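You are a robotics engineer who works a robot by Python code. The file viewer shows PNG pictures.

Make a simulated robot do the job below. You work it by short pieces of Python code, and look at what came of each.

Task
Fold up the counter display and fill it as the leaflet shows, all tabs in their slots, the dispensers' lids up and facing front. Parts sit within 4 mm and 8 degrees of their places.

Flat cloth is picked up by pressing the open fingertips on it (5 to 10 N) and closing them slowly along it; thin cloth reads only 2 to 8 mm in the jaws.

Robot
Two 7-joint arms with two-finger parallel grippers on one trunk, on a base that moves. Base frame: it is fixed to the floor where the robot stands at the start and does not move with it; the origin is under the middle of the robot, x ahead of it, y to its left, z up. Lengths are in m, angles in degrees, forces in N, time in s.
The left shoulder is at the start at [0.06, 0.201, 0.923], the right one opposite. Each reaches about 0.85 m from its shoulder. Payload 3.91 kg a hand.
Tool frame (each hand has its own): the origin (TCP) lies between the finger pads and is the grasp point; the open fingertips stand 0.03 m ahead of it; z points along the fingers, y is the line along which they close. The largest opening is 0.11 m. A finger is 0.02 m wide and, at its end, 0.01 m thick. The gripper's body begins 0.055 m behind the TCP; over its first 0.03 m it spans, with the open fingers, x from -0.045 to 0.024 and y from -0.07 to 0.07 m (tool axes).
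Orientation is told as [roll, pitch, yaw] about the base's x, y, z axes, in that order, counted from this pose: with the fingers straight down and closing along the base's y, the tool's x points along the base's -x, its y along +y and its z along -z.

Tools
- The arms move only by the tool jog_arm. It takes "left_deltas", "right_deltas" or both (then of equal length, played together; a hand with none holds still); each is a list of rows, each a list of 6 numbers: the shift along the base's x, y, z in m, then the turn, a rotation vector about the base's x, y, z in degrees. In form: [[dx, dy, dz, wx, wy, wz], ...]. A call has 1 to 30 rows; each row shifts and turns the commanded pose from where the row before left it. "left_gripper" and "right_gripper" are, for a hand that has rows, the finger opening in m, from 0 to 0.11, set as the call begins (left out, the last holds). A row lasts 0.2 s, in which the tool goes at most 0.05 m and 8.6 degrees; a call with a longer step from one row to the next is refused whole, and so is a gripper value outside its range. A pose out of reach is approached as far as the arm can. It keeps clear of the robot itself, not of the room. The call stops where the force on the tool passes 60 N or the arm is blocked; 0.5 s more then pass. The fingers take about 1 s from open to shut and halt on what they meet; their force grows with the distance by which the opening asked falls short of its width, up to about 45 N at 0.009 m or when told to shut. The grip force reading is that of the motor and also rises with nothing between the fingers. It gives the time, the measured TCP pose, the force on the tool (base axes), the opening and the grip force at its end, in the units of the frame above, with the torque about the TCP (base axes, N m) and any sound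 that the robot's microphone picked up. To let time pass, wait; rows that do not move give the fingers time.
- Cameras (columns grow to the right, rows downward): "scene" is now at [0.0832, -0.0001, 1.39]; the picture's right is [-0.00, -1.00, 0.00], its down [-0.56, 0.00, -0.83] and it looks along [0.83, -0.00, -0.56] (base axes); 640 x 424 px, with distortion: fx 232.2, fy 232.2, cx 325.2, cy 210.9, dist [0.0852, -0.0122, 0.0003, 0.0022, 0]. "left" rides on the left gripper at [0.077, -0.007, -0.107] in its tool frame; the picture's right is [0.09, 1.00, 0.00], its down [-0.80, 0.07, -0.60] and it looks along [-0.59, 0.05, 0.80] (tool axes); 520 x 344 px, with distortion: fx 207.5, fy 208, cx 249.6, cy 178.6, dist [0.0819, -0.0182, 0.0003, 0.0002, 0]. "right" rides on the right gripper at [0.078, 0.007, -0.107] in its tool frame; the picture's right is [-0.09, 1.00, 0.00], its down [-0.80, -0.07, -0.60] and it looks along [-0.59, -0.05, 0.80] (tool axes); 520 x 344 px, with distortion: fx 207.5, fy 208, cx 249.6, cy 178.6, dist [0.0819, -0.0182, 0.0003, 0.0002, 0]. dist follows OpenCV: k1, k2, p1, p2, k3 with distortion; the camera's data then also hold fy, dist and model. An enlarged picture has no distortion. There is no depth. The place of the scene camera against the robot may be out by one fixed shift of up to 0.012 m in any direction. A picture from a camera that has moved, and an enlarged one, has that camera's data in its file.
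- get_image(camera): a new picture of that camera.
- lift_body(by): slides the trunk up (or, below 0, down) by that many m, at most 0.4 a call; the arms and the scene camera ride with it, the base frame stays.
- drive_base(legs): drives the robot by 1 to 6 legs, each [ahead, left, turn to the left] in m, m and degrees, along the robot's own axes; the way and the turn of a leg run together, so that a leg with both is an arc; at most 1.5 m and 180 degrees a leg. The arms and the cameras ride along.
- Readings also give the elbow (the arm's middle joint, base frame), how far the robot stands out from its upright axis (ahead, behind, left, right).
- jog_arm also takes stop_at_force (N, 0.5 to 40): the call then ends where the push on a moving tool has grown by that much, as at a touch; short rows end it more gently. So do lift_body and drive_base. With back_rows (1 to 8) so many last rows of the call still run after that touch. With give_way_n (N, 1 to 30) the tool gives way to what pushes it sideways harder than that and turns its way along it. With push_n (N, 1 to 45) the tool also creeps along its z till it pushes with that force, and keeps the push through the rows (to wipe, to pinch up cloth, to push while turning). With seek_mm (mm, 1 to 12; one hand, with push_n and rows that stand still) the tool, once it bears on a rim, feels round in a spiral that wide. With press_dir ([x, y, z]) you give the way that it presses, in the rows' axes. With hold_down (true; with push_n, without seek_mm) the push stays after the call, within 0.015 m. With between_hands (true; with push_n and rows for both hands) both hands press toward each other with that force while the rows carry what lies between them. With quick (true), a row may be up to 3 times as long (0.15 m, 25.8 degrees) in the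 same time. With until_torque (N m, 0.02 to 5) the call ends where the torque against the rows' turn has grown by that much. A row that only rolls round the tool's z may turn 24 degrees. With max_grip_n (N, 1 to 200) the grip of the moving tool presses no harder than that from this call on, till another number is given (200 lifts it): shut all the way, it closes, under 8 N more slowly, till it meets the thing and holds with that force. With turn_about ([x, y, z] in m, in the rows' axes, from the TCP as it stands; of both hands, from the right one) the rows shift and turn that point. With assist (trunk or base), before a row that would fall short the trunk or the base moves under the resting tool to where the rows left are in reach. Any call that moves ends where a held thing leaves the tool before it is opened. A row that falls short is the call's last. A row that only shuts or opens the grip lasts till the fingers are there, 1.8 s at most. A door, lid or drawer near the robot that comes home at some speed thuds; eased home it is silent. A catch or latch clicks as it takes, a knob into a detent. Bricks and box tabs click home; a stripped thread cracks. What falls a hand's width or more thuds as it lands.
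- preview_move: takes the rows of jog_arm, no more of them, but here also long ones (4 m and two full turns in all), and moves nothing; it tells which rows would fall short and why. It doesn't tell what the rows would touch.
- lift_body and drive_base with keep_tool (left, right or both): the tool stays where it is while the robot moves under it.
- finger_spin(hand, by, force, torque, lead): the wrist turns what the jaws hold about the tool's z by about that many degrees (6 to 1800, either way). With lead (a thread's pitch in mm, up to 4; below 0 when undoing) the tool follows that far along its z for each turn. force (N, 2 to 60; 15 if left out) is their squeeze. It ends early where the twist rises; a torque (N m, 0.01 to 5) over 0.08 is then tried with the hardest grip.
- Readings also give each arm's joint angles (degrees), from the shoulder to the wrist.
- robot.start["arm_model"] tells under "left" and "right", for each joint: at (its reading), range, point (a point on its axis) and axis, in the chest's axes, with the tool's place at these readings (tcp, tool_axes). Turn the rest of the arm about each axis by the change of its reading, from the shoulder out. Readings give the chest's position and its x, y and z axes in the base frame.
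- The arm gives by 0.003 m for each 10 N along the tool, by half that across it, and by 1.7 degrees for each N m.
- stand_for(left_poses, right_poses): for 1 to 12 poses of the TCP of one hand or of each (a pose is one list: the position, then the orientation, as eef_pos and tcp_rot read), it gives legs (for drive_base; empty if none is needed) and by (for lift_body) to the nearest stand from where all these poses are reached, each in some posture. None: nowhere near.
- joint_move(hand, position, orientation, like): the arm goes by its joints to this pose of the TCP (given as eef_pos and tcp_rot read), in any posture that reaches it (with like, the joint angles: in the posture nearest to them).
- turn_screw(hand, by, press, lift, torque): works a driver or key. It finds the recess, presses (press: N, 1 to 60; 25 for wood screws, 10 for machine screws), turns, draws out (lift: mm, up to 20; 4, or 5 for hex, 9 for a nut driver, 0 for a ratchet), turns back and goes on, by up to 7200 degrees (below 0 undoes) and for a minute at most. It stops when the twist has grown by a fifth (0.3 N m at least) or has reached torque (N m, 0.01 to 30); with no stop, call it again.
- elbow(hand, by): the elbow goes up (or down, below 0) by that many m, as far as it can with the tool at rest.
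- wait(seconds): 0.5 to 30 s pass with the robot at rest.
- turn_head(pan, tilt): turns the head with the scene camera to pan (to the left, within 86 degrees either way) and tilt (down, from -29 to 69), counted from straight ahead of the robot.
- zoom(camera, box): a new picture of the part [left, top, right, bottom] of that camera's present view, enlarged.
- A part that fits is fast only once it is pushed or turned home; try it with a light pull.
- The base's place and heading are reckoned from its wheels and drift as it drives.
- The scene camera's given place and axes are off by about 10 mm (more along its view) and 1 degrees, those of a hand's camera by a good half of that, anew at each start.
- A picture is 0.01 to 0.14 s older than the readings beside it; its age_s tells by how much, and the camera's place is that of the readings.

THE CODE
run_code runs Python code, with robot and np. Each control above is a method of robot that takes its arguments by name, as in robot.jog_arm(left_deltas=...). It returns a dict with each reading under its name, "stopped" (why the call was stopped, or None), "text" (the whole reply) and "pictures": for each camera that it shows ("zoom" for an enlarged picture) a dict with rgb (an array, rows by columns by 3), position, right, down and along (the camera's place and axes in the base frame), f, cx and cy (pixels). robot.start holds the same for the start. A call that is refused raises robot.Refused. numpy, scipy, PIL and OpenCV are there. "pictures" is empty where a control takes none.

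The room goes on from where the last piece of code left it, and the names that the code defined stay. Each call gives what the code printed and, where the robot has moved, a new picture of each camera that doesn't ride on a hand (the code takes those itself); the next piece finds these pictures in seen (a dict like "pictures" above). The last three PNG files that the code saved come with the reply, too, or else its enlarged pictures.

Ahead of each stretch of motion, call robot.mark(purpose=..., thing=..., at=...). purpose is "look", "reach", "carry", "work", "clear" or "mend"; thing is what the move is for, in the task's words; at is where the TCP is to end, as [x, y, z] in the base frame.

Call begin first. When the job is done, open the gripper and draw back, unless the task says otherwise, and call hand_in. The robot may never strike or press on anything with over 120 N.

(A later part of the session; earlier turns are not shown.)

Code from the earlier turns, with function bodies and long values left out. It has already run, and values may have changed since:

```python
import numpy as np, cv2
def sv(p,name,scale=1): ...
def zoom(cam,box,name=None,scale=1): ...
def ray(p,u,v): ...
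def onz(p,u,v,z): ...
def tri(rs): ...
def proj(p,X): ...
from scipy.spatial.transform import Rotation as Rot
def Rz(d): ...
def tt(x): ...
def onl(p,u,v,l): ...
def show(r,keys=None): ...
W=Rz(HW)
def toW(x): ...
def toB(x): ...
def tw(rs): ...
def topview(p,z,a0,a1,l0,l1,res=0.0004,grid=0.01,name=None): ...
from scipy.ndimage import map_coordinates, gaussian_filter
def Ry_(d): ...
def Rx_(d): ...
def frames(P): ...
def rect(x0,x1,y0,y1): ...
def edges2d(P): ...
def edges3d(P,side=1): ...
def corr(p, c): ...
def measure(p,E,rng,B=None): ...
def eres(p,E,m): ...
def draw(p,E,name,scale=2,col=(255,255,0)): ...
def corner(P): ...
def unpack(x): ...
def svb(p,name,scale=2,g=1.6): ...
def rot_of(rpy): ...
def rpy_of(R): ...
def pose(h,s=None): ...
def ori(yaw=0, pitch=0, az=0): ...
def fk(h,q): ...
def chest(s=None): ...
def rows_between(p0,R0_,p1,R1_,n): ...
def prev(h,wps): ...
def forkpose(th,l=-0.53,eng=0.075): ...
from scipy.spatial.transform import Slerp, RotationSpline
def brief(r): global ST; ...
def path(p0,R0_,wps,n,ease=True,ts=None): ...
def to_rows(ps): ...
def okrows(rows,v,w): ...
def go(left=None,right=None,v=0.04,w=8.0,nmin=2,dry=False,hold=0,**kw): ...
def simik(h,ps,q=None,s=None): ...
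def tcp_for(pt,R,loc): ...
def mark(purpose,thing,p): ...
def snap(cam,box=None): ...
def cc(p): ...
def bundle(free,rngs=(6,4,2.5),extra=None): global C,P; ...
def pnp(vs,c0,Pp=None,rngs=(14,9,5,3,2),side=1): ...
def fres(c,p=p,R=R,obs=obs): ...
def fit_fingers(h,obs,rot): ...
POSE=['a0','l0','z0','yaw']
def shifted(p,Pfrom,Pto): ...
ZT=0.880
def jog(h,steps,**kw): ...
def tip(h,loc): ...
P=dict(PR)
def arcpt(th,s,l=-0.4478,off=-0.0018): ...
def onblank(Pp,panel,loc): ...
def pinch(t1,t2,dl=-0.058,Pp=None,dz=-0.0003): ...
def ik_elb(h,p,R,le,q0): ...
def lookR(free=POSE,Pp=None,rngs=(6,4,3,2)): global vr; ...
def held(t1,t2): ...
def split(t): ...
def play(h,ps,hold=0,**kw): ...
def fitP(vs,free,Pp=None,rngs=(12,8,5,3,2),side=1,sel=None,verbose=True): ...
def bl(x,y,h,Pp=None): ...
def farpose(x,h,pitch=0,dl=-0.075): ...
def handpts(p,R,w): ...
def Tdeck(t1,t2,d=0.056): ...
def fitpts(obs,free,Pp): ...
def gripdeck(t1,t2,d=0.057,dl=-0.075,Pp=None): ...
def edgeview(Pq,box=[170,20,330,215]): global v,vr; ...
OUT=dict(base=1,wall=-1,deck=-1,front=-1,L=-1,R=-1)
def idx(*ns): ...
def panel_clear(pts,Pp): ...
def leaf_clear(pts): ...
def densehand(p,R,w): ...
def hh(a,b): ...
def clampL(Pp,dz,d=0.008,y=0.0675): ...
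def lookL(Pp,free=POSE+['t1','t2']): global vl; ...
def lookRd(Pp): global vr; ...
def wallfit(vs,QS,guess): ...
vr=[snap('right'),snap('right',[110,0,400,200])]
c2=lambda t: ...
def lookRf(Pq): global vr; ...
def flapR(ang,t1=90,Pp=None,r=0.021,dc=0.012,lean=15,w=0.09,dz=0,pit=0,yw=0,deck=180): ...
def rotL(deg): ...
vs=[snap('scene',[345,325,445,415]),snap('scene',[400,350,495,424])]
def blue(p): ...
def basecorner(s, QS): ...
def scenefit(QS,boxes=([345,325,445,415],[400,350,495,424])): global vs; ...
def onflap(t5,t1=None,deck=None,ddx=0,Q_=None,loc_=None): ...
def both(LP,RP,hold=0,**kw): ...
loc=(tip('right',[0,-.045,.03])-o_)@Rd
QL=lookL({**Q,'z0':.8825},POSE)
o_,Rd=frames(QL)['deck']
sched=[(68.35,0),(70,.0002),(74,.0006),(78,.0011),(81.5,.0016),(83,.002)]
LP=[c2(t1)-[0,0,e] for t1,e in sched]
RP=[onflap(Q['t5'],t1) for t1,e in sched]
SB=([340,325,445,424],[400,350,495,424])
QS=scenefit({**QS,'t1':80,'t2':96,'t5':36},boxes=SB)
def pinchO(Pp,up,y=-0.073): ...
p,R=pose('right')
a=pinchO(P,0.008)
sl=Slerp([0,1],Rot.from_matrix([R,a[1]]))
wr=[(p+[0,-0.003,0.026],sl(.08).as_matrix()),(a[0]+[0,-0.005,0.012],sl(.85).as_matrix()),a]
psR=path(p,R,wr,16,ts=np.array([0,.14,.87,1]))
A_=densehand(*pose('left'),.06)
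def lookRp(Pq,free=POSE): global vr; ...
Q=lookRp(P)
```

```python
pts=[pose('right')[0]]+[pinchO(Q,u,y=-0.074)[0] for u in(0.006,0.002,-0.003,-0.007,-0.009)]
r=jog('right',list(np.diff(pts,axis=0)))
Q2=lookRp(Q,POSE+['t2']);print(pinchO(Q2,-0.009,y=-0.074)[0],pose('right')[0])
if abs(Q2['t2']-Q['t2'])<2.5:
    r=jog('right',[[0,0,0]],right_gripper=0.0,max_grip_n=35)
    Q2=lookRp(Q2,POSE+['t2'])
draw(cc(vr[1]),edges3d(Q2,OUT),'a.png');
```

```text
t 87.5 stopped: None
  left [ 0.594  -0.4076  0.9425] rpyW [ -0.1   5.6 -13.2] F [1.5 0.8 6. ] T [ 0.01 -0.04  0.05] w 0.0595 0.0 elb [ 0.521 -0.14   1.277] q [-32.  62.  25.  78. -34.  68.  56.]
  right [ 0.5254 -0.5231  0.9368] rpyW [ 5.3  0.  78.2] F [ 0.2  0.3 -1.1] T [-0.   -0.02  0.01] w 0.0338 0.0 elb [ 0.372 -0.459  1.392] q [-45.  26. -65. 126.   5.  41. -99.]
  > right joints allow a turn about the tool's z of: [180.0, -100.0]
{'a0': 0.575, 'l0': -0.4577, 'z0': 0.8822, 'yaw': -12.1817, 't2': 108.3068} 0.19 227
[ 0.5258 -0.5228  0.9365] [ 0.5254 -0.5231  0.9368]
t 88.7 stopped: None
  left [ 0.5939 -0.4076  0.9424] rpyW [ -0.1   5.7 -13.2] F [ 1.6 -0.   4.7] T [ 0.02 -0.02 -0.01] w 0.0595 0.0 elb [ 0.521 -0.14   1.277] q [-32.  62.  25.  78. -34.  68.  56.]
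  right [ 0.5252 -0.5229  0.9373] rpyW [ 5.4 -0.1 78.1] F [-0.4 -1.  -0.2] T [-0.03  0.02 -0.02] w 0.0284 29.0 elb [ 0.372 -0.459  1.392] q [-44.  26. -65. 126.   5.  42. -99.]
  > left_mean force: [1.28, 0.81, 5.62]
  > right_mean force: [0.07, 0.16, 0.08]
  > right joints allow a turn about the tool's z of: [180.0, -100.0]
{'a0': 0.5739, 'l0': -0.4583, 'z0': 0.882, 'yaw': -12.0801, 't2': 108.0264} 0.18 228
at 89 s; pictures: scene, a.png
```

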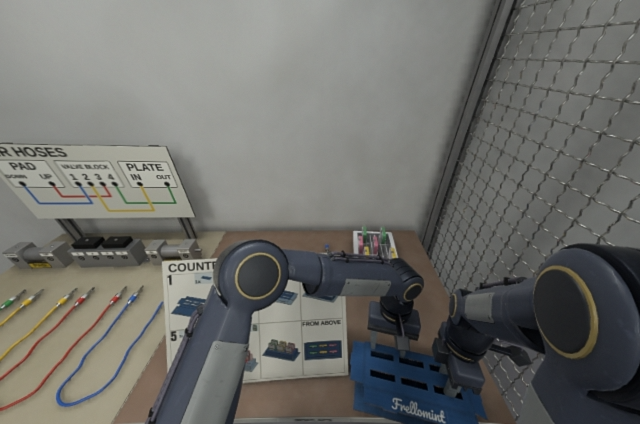

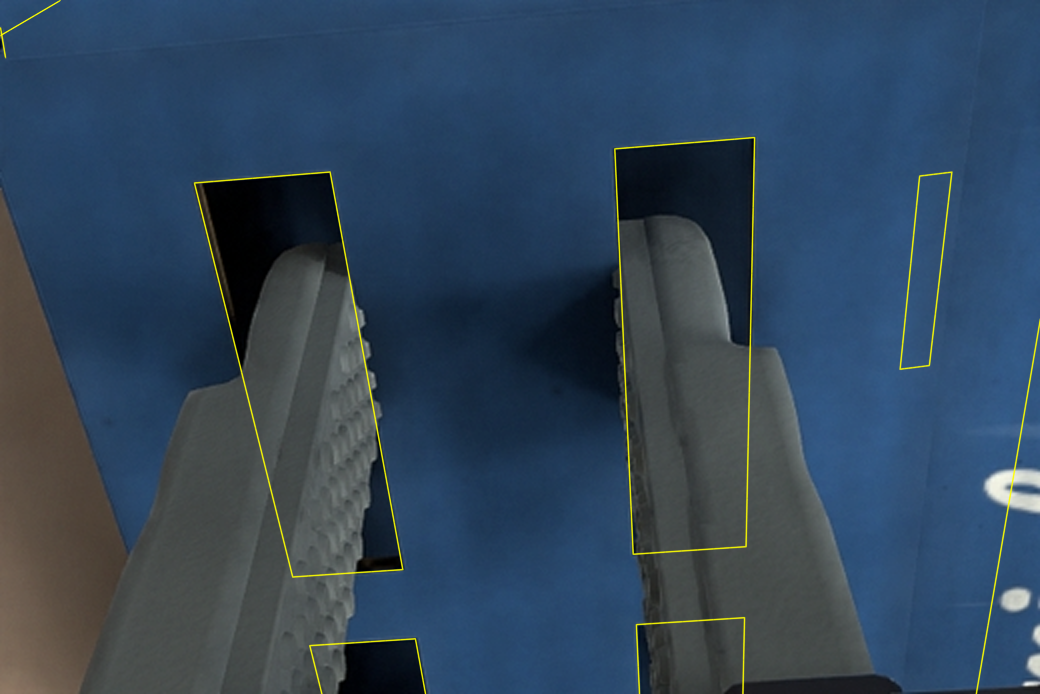

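```python
P.update({k:Q2[k] for k in POSE+['t1','t2']});P['t5']=27.5
od,Rd=frames(P)['deck'];p,R=pose('right');G=(Rd.T@(p-od),Rd.T@R);print(G[0])
def heldS(S,dz=0):
    o,R=frames(S)['deck'];return o+R@G[0]+[0,0,dz],R@G[1]
PT={**P,'a0':0.641,'l0':-0.470,'yaw':-0.5,'t1':90,'t2':92}
LC=[.0095,.055,.03]
def flapL(ang,Pp,r=0.022,dc=0.045,lean=15,pit=40,dz=0):
    x,_=onblank({**Pp,'t4':ang},'L',[dc-Pp['DD']/2,r,-.0015]);R=Rz(Pp['yaw'])@Rx_(-lean)@ori(0,pit)
    return tcp_for(x+[0,0,dz],R,LC),R
e=heldS(PT,0.003);sl=Slerp([0,1],Rot.from_matrix([R,e[1]]))
wr=[(p+[0.010,-0.010,0.004],sl(.3).as_matrix()),e]
psR=[(p,R)]*4+path(p,R,wr,12)
pl,Rl=pose('left');eL=flapL(0,PT,r=.012,dc=.085,dz=0.03);sl=Slerp([0,1],Rot.from_matrix([Rl,eL[1]]))
psL=path(pl,Rl,[(pl+[-0.004,0,0.025],sl(.08).as_matrix()),eL],16,ts=np.array([0,.14,1]))
def deckpts(pR,RR):
    Rd=RR@G[1].T;od=pR-Rd@G[0];return od+np.array([[x,y,0] for x in np.linspace(0,.133,20) for y in np.linspace(-.14,.143,30) if x<.096 or abs(y)<.11])@Rd.T
for a,b,o in zip(psL,psR,simik('left',psL)):
    A_=densehand(*a,.11);D_=deckpts(*b);print(leaf_clear(D_),leaf_clear(A_),hh(A_,D_),hh(A_,densehand(*b,.03)),o[0].round(),o[1].round(3))
for an in(0,30,60,90,96):
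    A_=densehand(*flapL(an,PT),.11);print(an,leaf_clear(A_),hh(A_,densehand(*e,.03)),A_[:,2].min()-ZT,flapL(an,PT)[0]+flapL(an,PT)[1]@[.0095,-.055,.03]-[0,0,ZT])
```

```text
[ 0.0491 -0.0733 -0.0233]
0.0068 0.0328 0.002 0.009 [-32.  62.  25.  77. -34.  69.  56.] [ 0.521 -0.143  1.275]
0.0068 0.0327 0.004 0.009 [-32.  62.  25.  78. -34.  69.  56.] [ 0.52  -0.143  1.277]
0.0068 0.0324 0.011 0.008 [-32.  61.  25.  78. -34.  68.  57.] [ 0.516 -0.14   1.282]
0.0068 0.0327 0.021 0.007 [-33.  59.  25.  79. -34.  68.  58.] [ 0.511 -0.137  1.29 ]
0.0068 0.034 0.026 0.006 [-34.  57.  24.  82. -35.  66.  60.] [ 0.503 -0.133  1.299]
0.0074 0.0337 0.027 0.007 [-35.  54.  23.  86. -37.  61.  64.] [ 0.493 -0.129  1.311]
0.0092 0.0332 0.026 0.009 [-37.  52.  22.  90. -40.  56.  69.] [ 0.481 -0.126  1.322]
0.0122 0.033 0.025 0.012 [-39.  50.  20.  94. -43.  52.  75.] [ 0.469 -0.125  1.333]
0.015 0.0345 0.023 0.015 [-41.  47.  17.  97. -46.  48.  81.] [ 0.455 -0.125  1.343]
0.0167 0.0339 0.023 0.017 [-45.  46.  14. 101. -50.  44.  88.] [ 0.439 -0.128  1.352]
0.0185 0.0329 0.022 0.02 [-49.  44.  11. 105. -55.  40.  96.] [ 0.423 -0.132  1.36 ]
0.0198 0.032 0.022 0.023 [-53.  43.   7. 108. -61.  37. 105.] [ 0.405 -0.138  1.367]
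0.0213 0.0314 0.022 0.026 [-59.  42.   2. 111. -67.  35. 116.] [ 0.387 -0.146  1.373]
0.0224 0.0317 0.023 0.029 [-63.  42.  -1. 114. -74.  34. 126.] [ 0.371 -0.154  1.376]
0.023 0.0323 0.024 0.032 [-66.  43.  -3. 115. -78.  34. 133.] [ 0.36  -0.16   1.377]
0.0234 0.0329 0.025 0.035 [-68.  43.  -5. 116. -81.  34. 137.] [ 0.354 -0.164  1.378]
0.0235 0.0331 0.026 0.036 [-68.  43.  -5. 117. -82.  35. 139.] [ 0.352 -0.165  1.378]
0 0.0087 0.048 0.029246918008986045 [ 0.5962 -0.444   0.0606]
30 0.009 0.046 0.01805277943800887 [ 0.5966 -0.4462  0.0494]
60 0.0113 0.04 0.009456422309552903 [ 0.5968 -0.4537  0.0408]
90 0.0213 0.031 0.00576123357403735 [ 0.5968 -0.4645  0.0371]
96 0.0236 0.029 0.005724981278413921 [ 0.5968 -0.4668  0.0371]
at 89 s; pictures: none, as the robot has not moved
```

```python
psL=path(pl,Rl,[(pl+[-0.002,0.005,0.027],sl(.08).as_matrix()),eL],16,ts=np.array([0,.14,1]))
mark('carry','counter display',psR[-1][0])
r=robot.jog_arm(left_deltas=to_rows(psL),right_deltas=to_rows(psR),left_gripper=0.11);brief(r);print(psR[-1][0])
Pq={**PT,'z0':.885,'t1':80,'t2':102,'a0':.641-.0055}
Q=lookRp(Pq,POSE+['t2']);draw(cc(vr[0]),edges3d(Q,OUT),'a.png')
vl=[snap('left')];draw(cc(vl[0]),edges3d(Q,OUT),'b.png')
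s=snap('scene',[340,315,490,415]);svb(s,'c.png')
```

```text
t 92.4 stopped: None
  left [ 0.5433 -0.3927  0.981 ] rpyW [-19.2 -38.2  11.7] F [ 0.4 -0.5  0.4] T [-0.03  0.01 -0.03] w 0.1095 0.1 elb [ 0.355 -0.168  1.379] q [-69.  43.  -5. 117. -83.  34. 140.]
  right [ 0.5905 -0.5424  0.9375] rpyW [-2.  -0.1 89.5] F [ 0.1 -0.3  0.2] T [-0.05  0.07  0.01] w 0.0284 28.4 elb [ 0.395 -0.473  1.385] q [ -34.   27.  -55.  118.    6.   38. -111.]
  > left joints allow a turn about the tool's z of: [310.0, -40.0]
  > right joints allow a turn about the tool's z of: [130.0, -90.0]
[ 0.5905 -0.5429  0.9368]
{'a0': 0.6354, 'l0': -0.4701, 'z0': 0.8861, 'yaw': -0.5941, 't2': 102.1876} 0.15 214
at 92 s; pictures: scene, a.png, b.png, c.png
```

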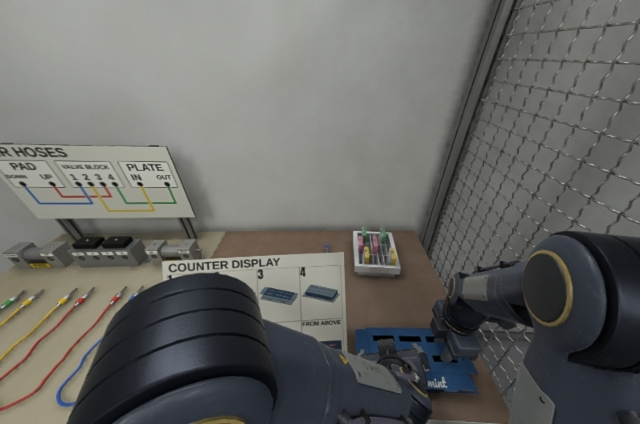

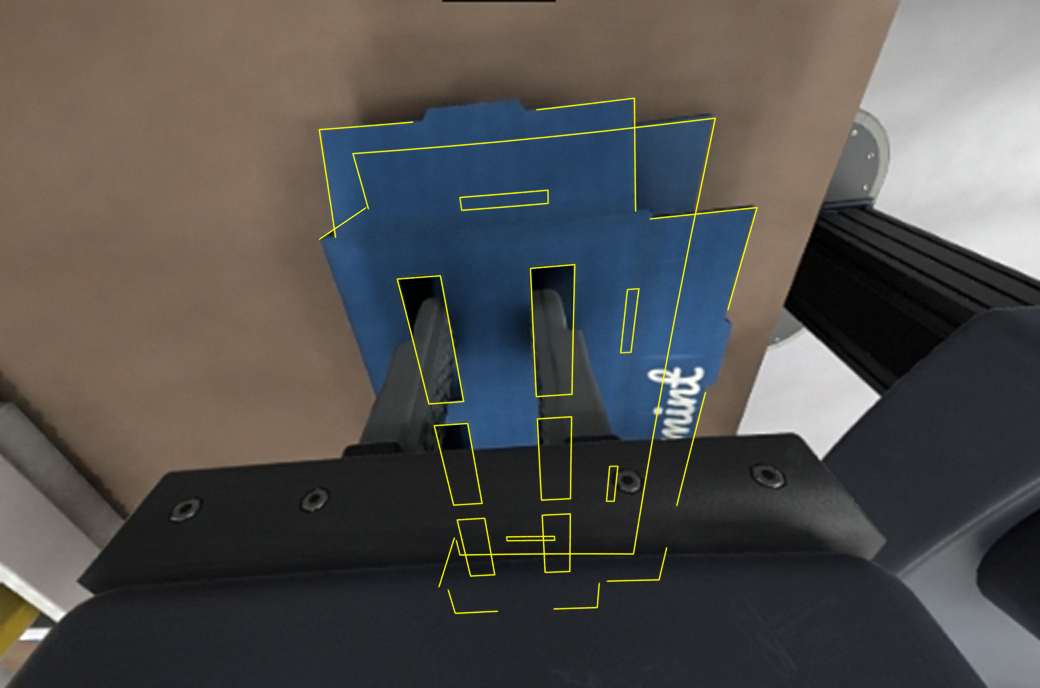

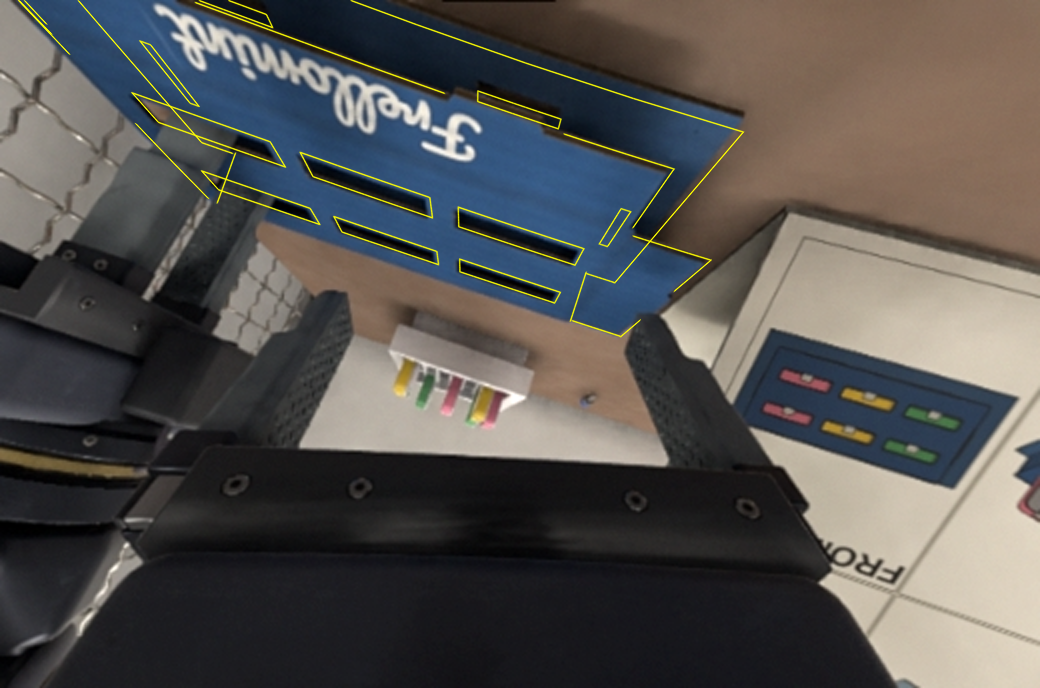

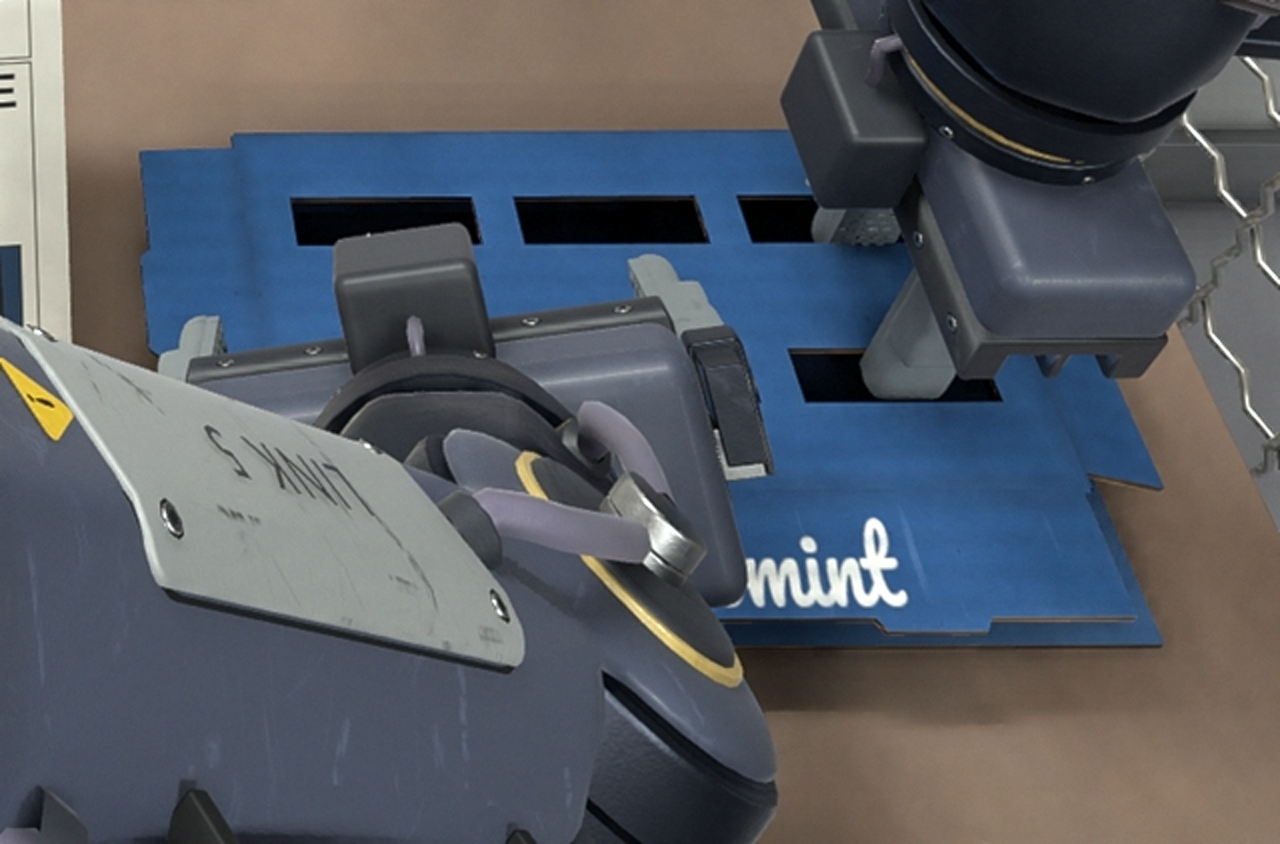

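```python
def edge_scan(s,Pp,panel,p0,p1,n=200):
    B=blue(s);ts=np.linspace(0,1,n);o,R=frames(Pp)[panel];L=np.array(p0)+ts[:,None]*(np.array(p1)-p0)
    uv=proj(cc(s),(o+L@R.T)@W.T);v=map_coordinates(B,[uv[:,1],uv[:,0]],order=1);th=(np.median(v[:20])+np.median(v[-20:]))/2
    return L[np.where(v>th)[0].max()]
def wallR(Pq):
    Q=lookRp(Pq,POSE+['t2']);s=snap('right',[300,35,400,125])
    for _ in range(2):
        g=edge_scan(s,Q,'base',[-.105,-.124,.0015],[-.135,-.124,.0015])[0]+P['BD']
        t1=np.degrees(np.arccos((P['WH']*np.cos(np.radians(Q['t1']))-g)/P['WH']));d=Rz(Q['yaw'])@[g,0,0]
        Q={**Q,'a0':Q['a0']+d[0],'l0':Q['l0']+d[1],'z0':Q['z0']+P['WH']*(np.sin(np.radians(Q['t1']))-np.sin(np.radians(t1))),'t1':t1,'t2':Q['t1']+Q['t2']-t1}
    print('R:',{k:round(float(Q[k]),4) for k in POSE+['t1']},'deck',round(Q['t1']+Q['t2'],1));return Q
Q=wallR(Q)
mark('work','counter display back wall',pose('right')[0]+[-.007,0,-.004])
r=jog('right',[[-.0003,0,-.002],[-.0007,0,-.0025],[-.0015,0,-.0015],[-.002,0,-.0003],[-.002,0,0],[-.001,0,0]])
Q=wallR({**Q,'z0':.883,'t1':88,'t2':94,'a0':Q['a0']-.001});draw(cc(vr[0]),edges3d(Q,OUT),'a.png')
def lookLp(Pq):
    global vl
    vl=[snap('left'),snap('left',[130,20,400,200])]
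    return fitP([cc(p) for p in vl],POSE,Pq,rngs=(8,6,4,3,2),side=OUT,sel=idx('deck','L','front')+[0,1])
QL=lookLp(Q);draw(cc(vl[1]),edges3d(QL,OUT),'b.png',2.5);
```

```text
{'a0': 0.6354, 'l0': -0.4701, 'z0': 0.8861, 'yaw': -0.5959, 't2': 102.1918} 0.15 216
R: {'a0': 0.636, 'l0': -0.4701, 'z0': 0.886, 'yaw': -0.5959, 't1': 81.0449} deck 182.2
t 93.9 stopped: None
  left [ 0.5432 -0.3926  0.9811] rpyW [-19.2 -38.2  11.7] F [-0.3  0.2  0.2] T [ 0.   -0.01  0.04] w 0.1095 0.0 elb [ 0.353 -0.164  1.376] q [-68.  43.  -5. 117. -83.  34. 140.]
  right [ 0.5829 -0.5437  0.9315] rpyW [-2.8 -0.1 89.5] F [ 2.4 -1.2  8.2] T [-0.01 -0.37 -0.04] w 0.0284 28.9 elb [ 0.393 -0.476  1.385] q [ -33.   27.  -55.  120.    6.   35. -112.]
  > right joints allow a turn about the tool's z of: [130.0, -90.0]
{'a0': 0.635, 'l0': -0.47, 'z0': 0.8819, 'yaw': -0.5897, 't2': 95.3763} 0.15 222
R: {'a0': 0.6336, 'l0': -0.47, 'z0': 0.882, 'yaw': -0.5897, 't1': 85.4914} deck 183.4
{'a0': 0.6345, 'l0': -0.4716, 'z0': 0.883, 'yaw': -0.8313} 0.29 435
at 94 s; pictures: scene, a.png, b.png
```

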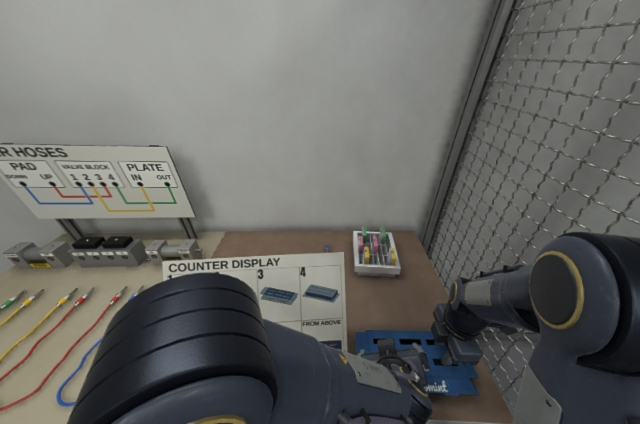

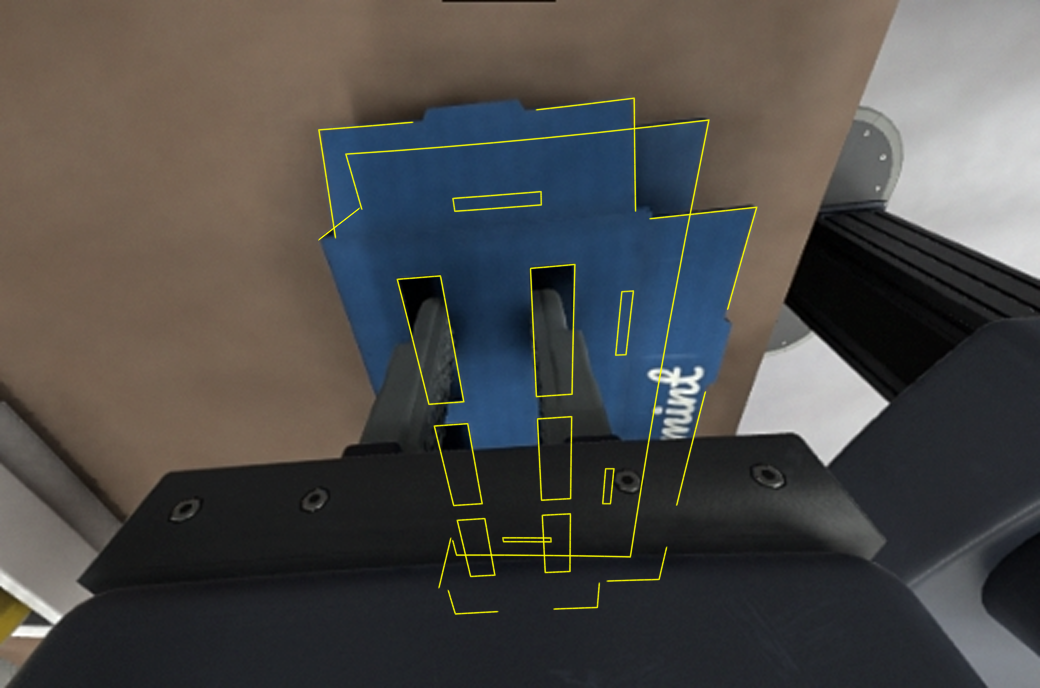

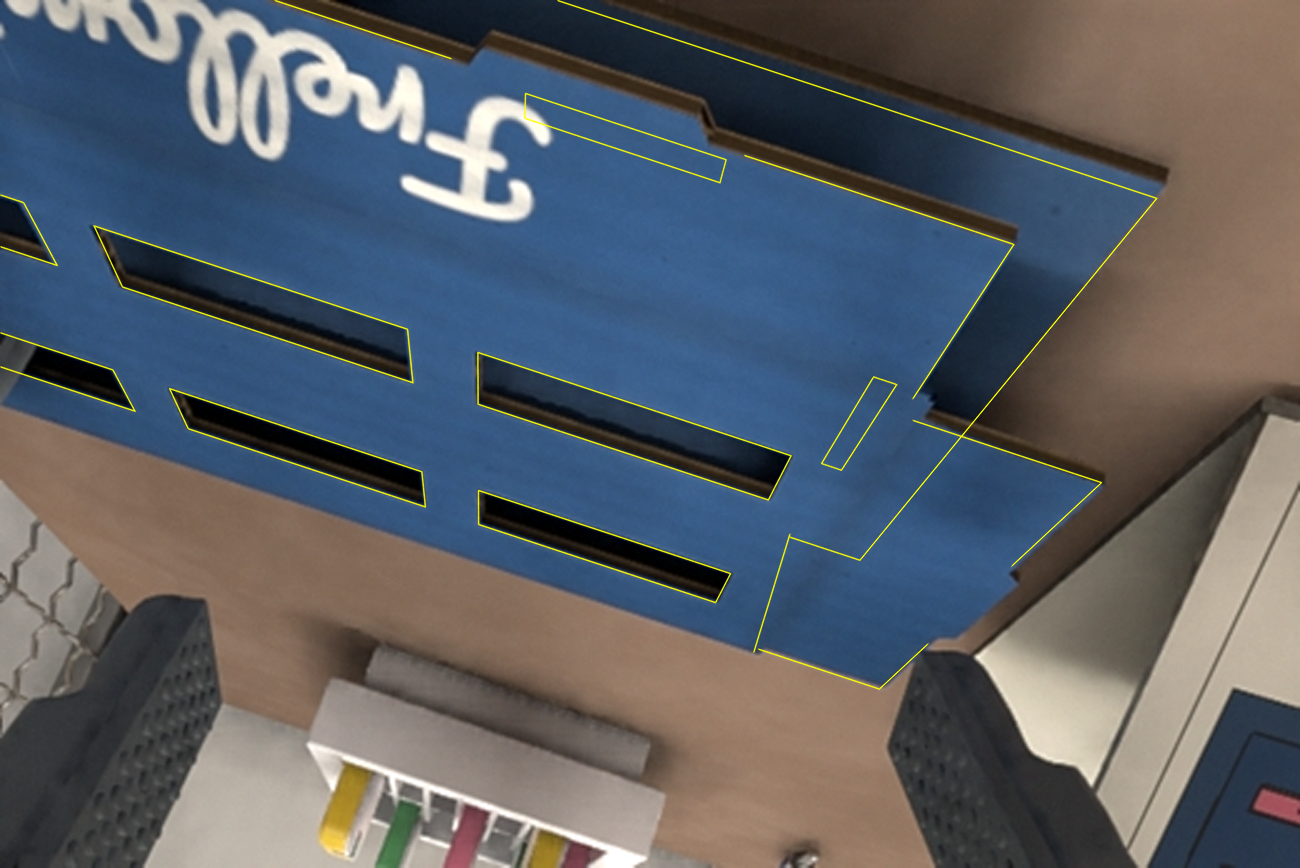

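```python
P.update({k:Q[k] for k in POSE+['t1','t2']})
od,Rd=frames(P)['deck'];p,R=pose('right');G=(Rd.T@(p-od),Rd.T@R)
def deckmove(sched): return [heldS({**P,'t1':t,'t2':dk-t},-e) for t,dk,e in sched]
ps=deckmove([(85.5,183.4,0),(86,183.2,.0015),(89,183,.003),(95,183,.0033),(102,183,.003),(108,183,.002),(110,183,.0012)])
mark('work','counter display back wall',ps[-1][0])
r=play('right',ps)
Q=wallR({**Q,'t1':106,'t2':77.5});draw(cc(vr[0]),edges3d(Q,OUT),'a.png');
```

```text
t 95.6 stopped: None
  left [ 0.5432 -0.3909  0.9793] rpyW [-19.2 -38.2  11.7] F [ 0.2  0.8 -0.2] T [-0.03 -0.02 -0.01] w 0.1095 0.1 elb [ 0.352 -0.164  1.375] q [-69.  43.  -5. 117. -83.  35. 140.]
  right [ 0.5694 -0.542   0.9292] rpyW [-2.2 -0.1 89.5] F [ 0.2 -0.5  4.4] T [ 0.07 -0.2   0.02] w 0.0284 29.1 elb [ 0.393 -0.473  1.388] q [ -35.   26.  -57.  122.    7.   34. -113.]
  > right joints allow a turn about the tool's z of: [140.0, -90.0]
{'a0': 0.6296, 'l0': -0.4702, 'z0': 0.884, 'yaw': -0.6902, 't2': 79.381} 0.15 220
R: {'a0': 0.6297, 'l0': -0.4702, 'z0': 0.884, 'yaw': -0.6902, 't1': 106.2236} deck 185.4
at 96 s; pictures: scene, a.png
```

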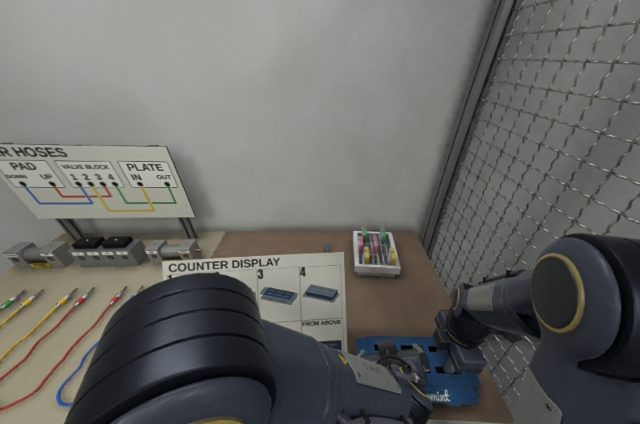

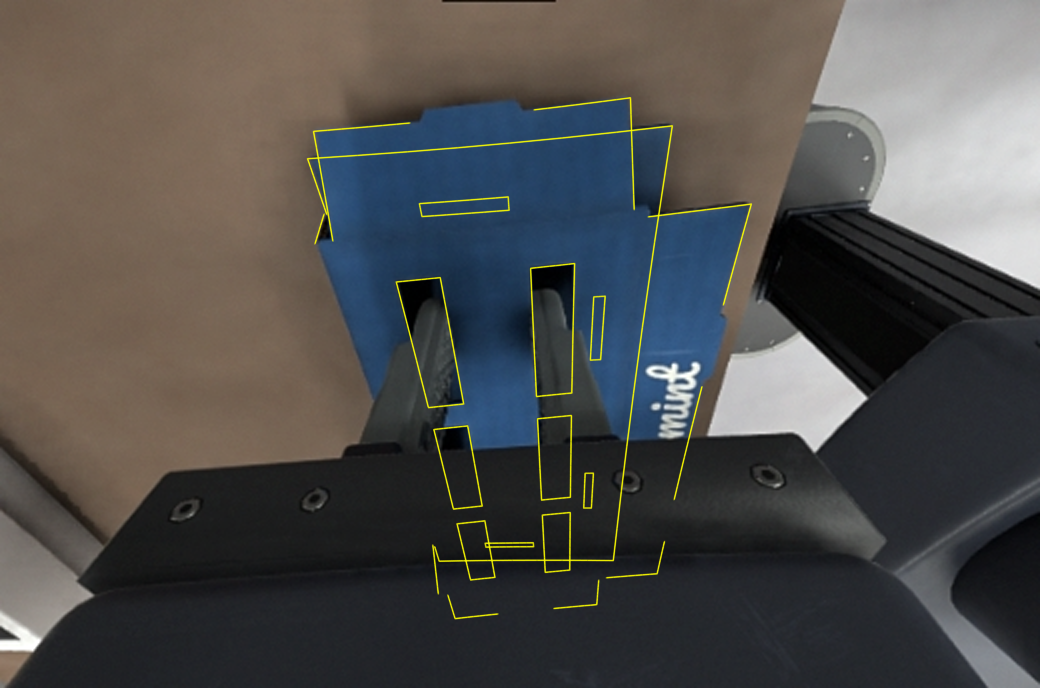

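```python
P.update({k:Q[k] for k in POSE+['t1','t2']})
od,Rd=frames(P)['deck'];p,R=pose('right');G=(Rd.T@(p-od),Rd.T@R)
us=[0,.06,.22,.42,.62,.8,.94,1]
psR=deckmove([(106.2+(90-106.2)*u,185.4+(178.8-185.4)*u,.0008*u) for u in us])
PT={**P,'t1':90,'t2':89,'a0':P['a0']+.001,'l0':-0.4716,'z0':.883}
psL=path(*pose('left'),[flapL(0,PT,r=.018,dc=.055,pit=48,dz=0.014)],7)
for a,b,o in zip(psL,psR,simik('left',psL)):
    A_=densehand(*a,.11);D_=deckpts(*b);print(leaf_clear(A_),hh(A_,D_),hh(A_,densehand(*b,.03)),o[0].round())
for an in(0,30,60,90,96):
    a=flapL(an,PT,dc=.055,pit=48);A_=densehand(*a,.11);print(an,leaf_clear(A_),hh(A_,densehand(*psR[-1],.03)),round(A_[:,2].min()-ZT,4),simik('left',path(*pose('left'),[a],8))[-1][0].round())
mark('reach','counter display left flap',psL[-1][0])
r=robot.jog_arm(left_deltas=to_rows(psL),right_deltas=to_rows(psR));brief(r)
Q=wallR({**Q,'t1':90,'t2':89});draw(cc(vr[0]),edges3d(Q,OUT),'a.png')
QL=lookLp({**Q,'a0':Q['a0']+.001,'l0':-.4716,'z0':.883});draw(cc(vl[0]),edges3d(QL,OUT),'b.png',2.5);
```

```text
0.0312 0.027 0.033 [-68.  43.  -5. 117. -84.  34. 141.]
0.0305 0.026 0.033 [-69.  44.  -5. 117. -84.  34. 141.]
0.0281 0.024 0.033 [-69.  44.  -6. 117. -87.  35. 144.]
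0.0256 0.02 0.034 [-70.  45.  -7. 118. -89.  35. 147.]
0.0233 0.018 0.036 [-71.  46.  -8. 118. -92.  36. 150.]
0.0215 0.015 0.037 [-71.  47.  -8. 118. -94.  37. 153.]
0.0203 0.013 0.038 [-72.  48.  -9. 118. -96.  38. 155.]
0.02 0.013 0.038 [-72.  48.  -9. 118. -96.  38. 155.]
0 0.0147 0.046 0.0328 [ -71.   50.   -9.  119. -100.   38.  160.]
30 0.0157 0.047 0.0216 [ -71.   53.   -9.  118. -102.   38.  163.]
60 0.0222 0.043 0.013 [ -72.   55.   -9.  117. -102.   38.  164.]
90 0.0323 0.035 0.0093 [ -72.   56.   -9.  115. -101.   39.  163.]
96 0.0346 0.033 0.0092 [ -72.   56.   -9.  115. -100.   39.  163.]
t 97.3 stopped: None
  left [ 0.5623 -0.3901  0.9715] rpyW [-21.5 -45.9  15.1] F [-0.5  0.7 -0.2] T [-0.01 -0.01  0.01] w 0.1095 0.1 elb [ 0.347 -0.195  1.365] q [-72.  48.  -9. 118. -95.  39. 154.]
  right [ 0.5809 -0.5418  0.9362] rpyW [ 4.3 -0.1 89.8] F [ 0.9 -0.5  5.9] T [-0.06 -0.26  0.02] w 0.0284 29.0 elb [ 0.41  -0.461  1.379] q [ -34.   30.  -56.  116.    7.   44. -112.]
  > left joints allow a turn about the tool's z of: [320.0, -20.0]
  > right joints allow a turn about the tool's z of: [120.0, -90.0]
{'a0': 0.6282, 'l0': -0.4693, 'z0': 0.8831, 'yaw': -0.4235, 't2': 88.9131} 0.15 214
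R: {'a0': 0.6276, 'l0': -0.4693, 'z0': 0.8831, 'yaw': -0.4235, 't1': 88.8552} deck 178.9
{'a0': 0.6296, 'l0': -0.472, 'z0': 0.8828, 'yaw': -0.8385} 0.33 455
at 97 s; pictures: scene, a.png, b.png
```

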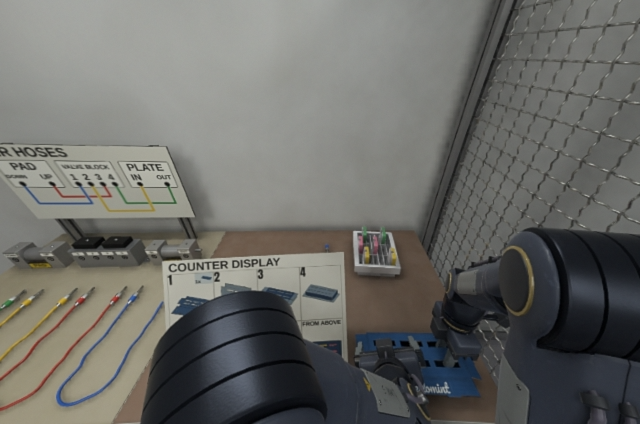

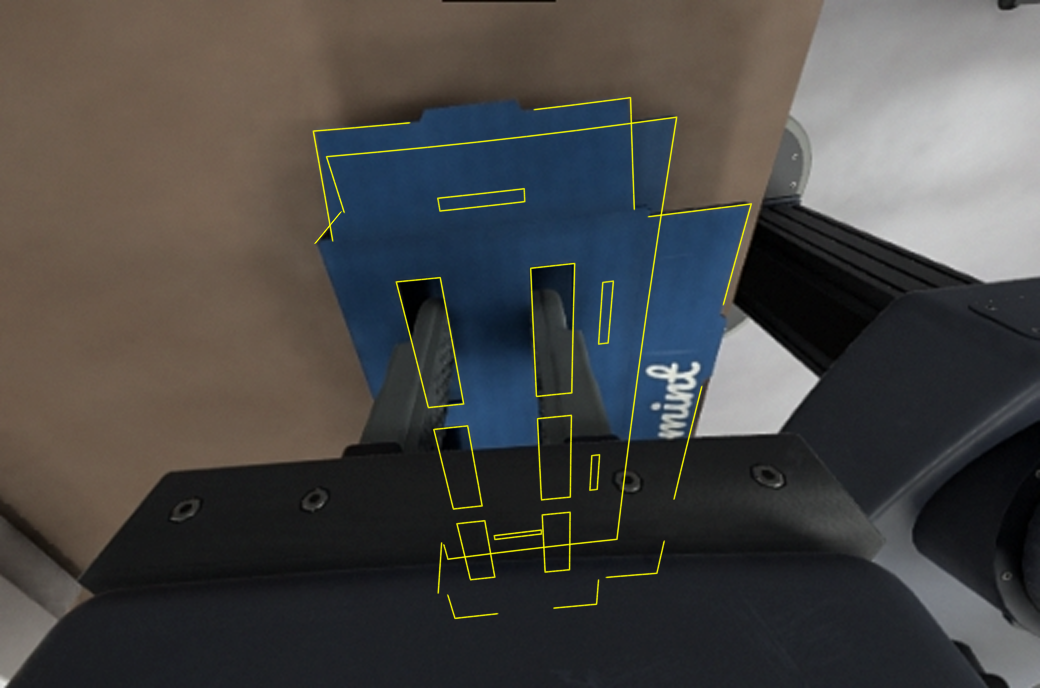

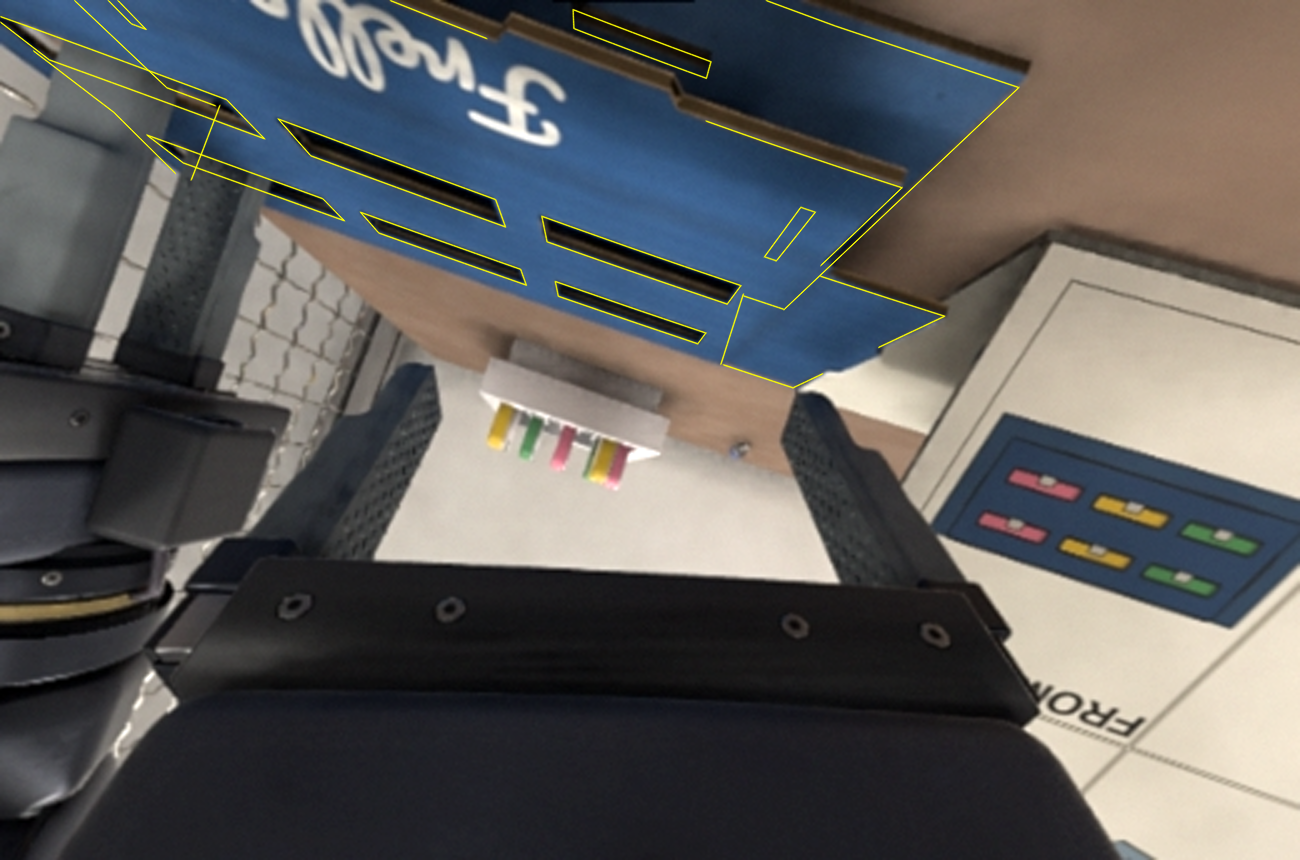

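```python
FL=lambda an,r=.022,dz=0:flapL(an,QL,r=r,dc=.055,pit=48,dz=dz)
ps=[pose('left'),FL(0,.018,.010),FL(0,.018,.004)]+[FL(a,rr) for a,rr in((5,.0185),(18,.0195),(31,.0205),(44,.021),(56,.0215),(67,.0215),(75,.0215),(78,.0215))]
mark('work','counter display left flap',FL(92)[0])
r=play('left',ps);cmdL=ps[-1];print(cmdL[0])
Q=wallR(Q)
vl=[snap('left'),snap('left',[260,50,420,180])];svb(vl[1],'a.png',2.5,1.8)
QL2=fitP([cc(p) for p in vl],POSE,{**QL,'t4':70},rngs=(6,4,3,2),side=OUT,sel=idx('deck','front')+[0,1])
draw(cc(vl[1]),edges3d(QL2,OUT),'b.png',2.5)
s=snap('scene',[340,315,420,385]);svb(s,'c.png')
```

```text
t 99.6 stopped: None
  left [ 0.5588 -0.3986  0.9346] rpyW [-20.8 -46.4  15.1] F [-1.3  7.9  6.8] T [ 0.67 -0.1   0.2 ] w 0.1099 2.3 elb [ 0.354 -0.226  1.344] q [ -72.   55.   -8.  116. -100.   40.  162.]
  right [ 0.5811 -0.5433  0.9339] rpyW [ 4.3 -0.1 89.6] F [-0.  -3.5  1.6] T [-0.04 -0.36 -0.05] w 0.0284 29.0 elb [ 0.411 -0.46   1.38 ] q [ -33.   31.  -56.  116.    7.   44. -112.]
  > left joints allow a turn about the tool's z of: [190.0, -10.0]
[ 0.5599 -0.4013  0.9338]
{'a0': 0.6294, 'l0': -0.4695, 'z0': 0.8819, 'yaw': -0.5029, 't2': 90.8731} 0.15 214
R: {'a0': 0.6293, 'l0': -0.4695, 'z0': 0.8819, 'yaw': -0.5029, 't1': 88.7981} deck 179.7
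{'a0': 0.6255, 'l0': -0.4728, 'z0': 0.8836, 'yaw': -1.0093} 0.34 312
at 100 s; pictures: scene, a.png, b.png, c.png
```

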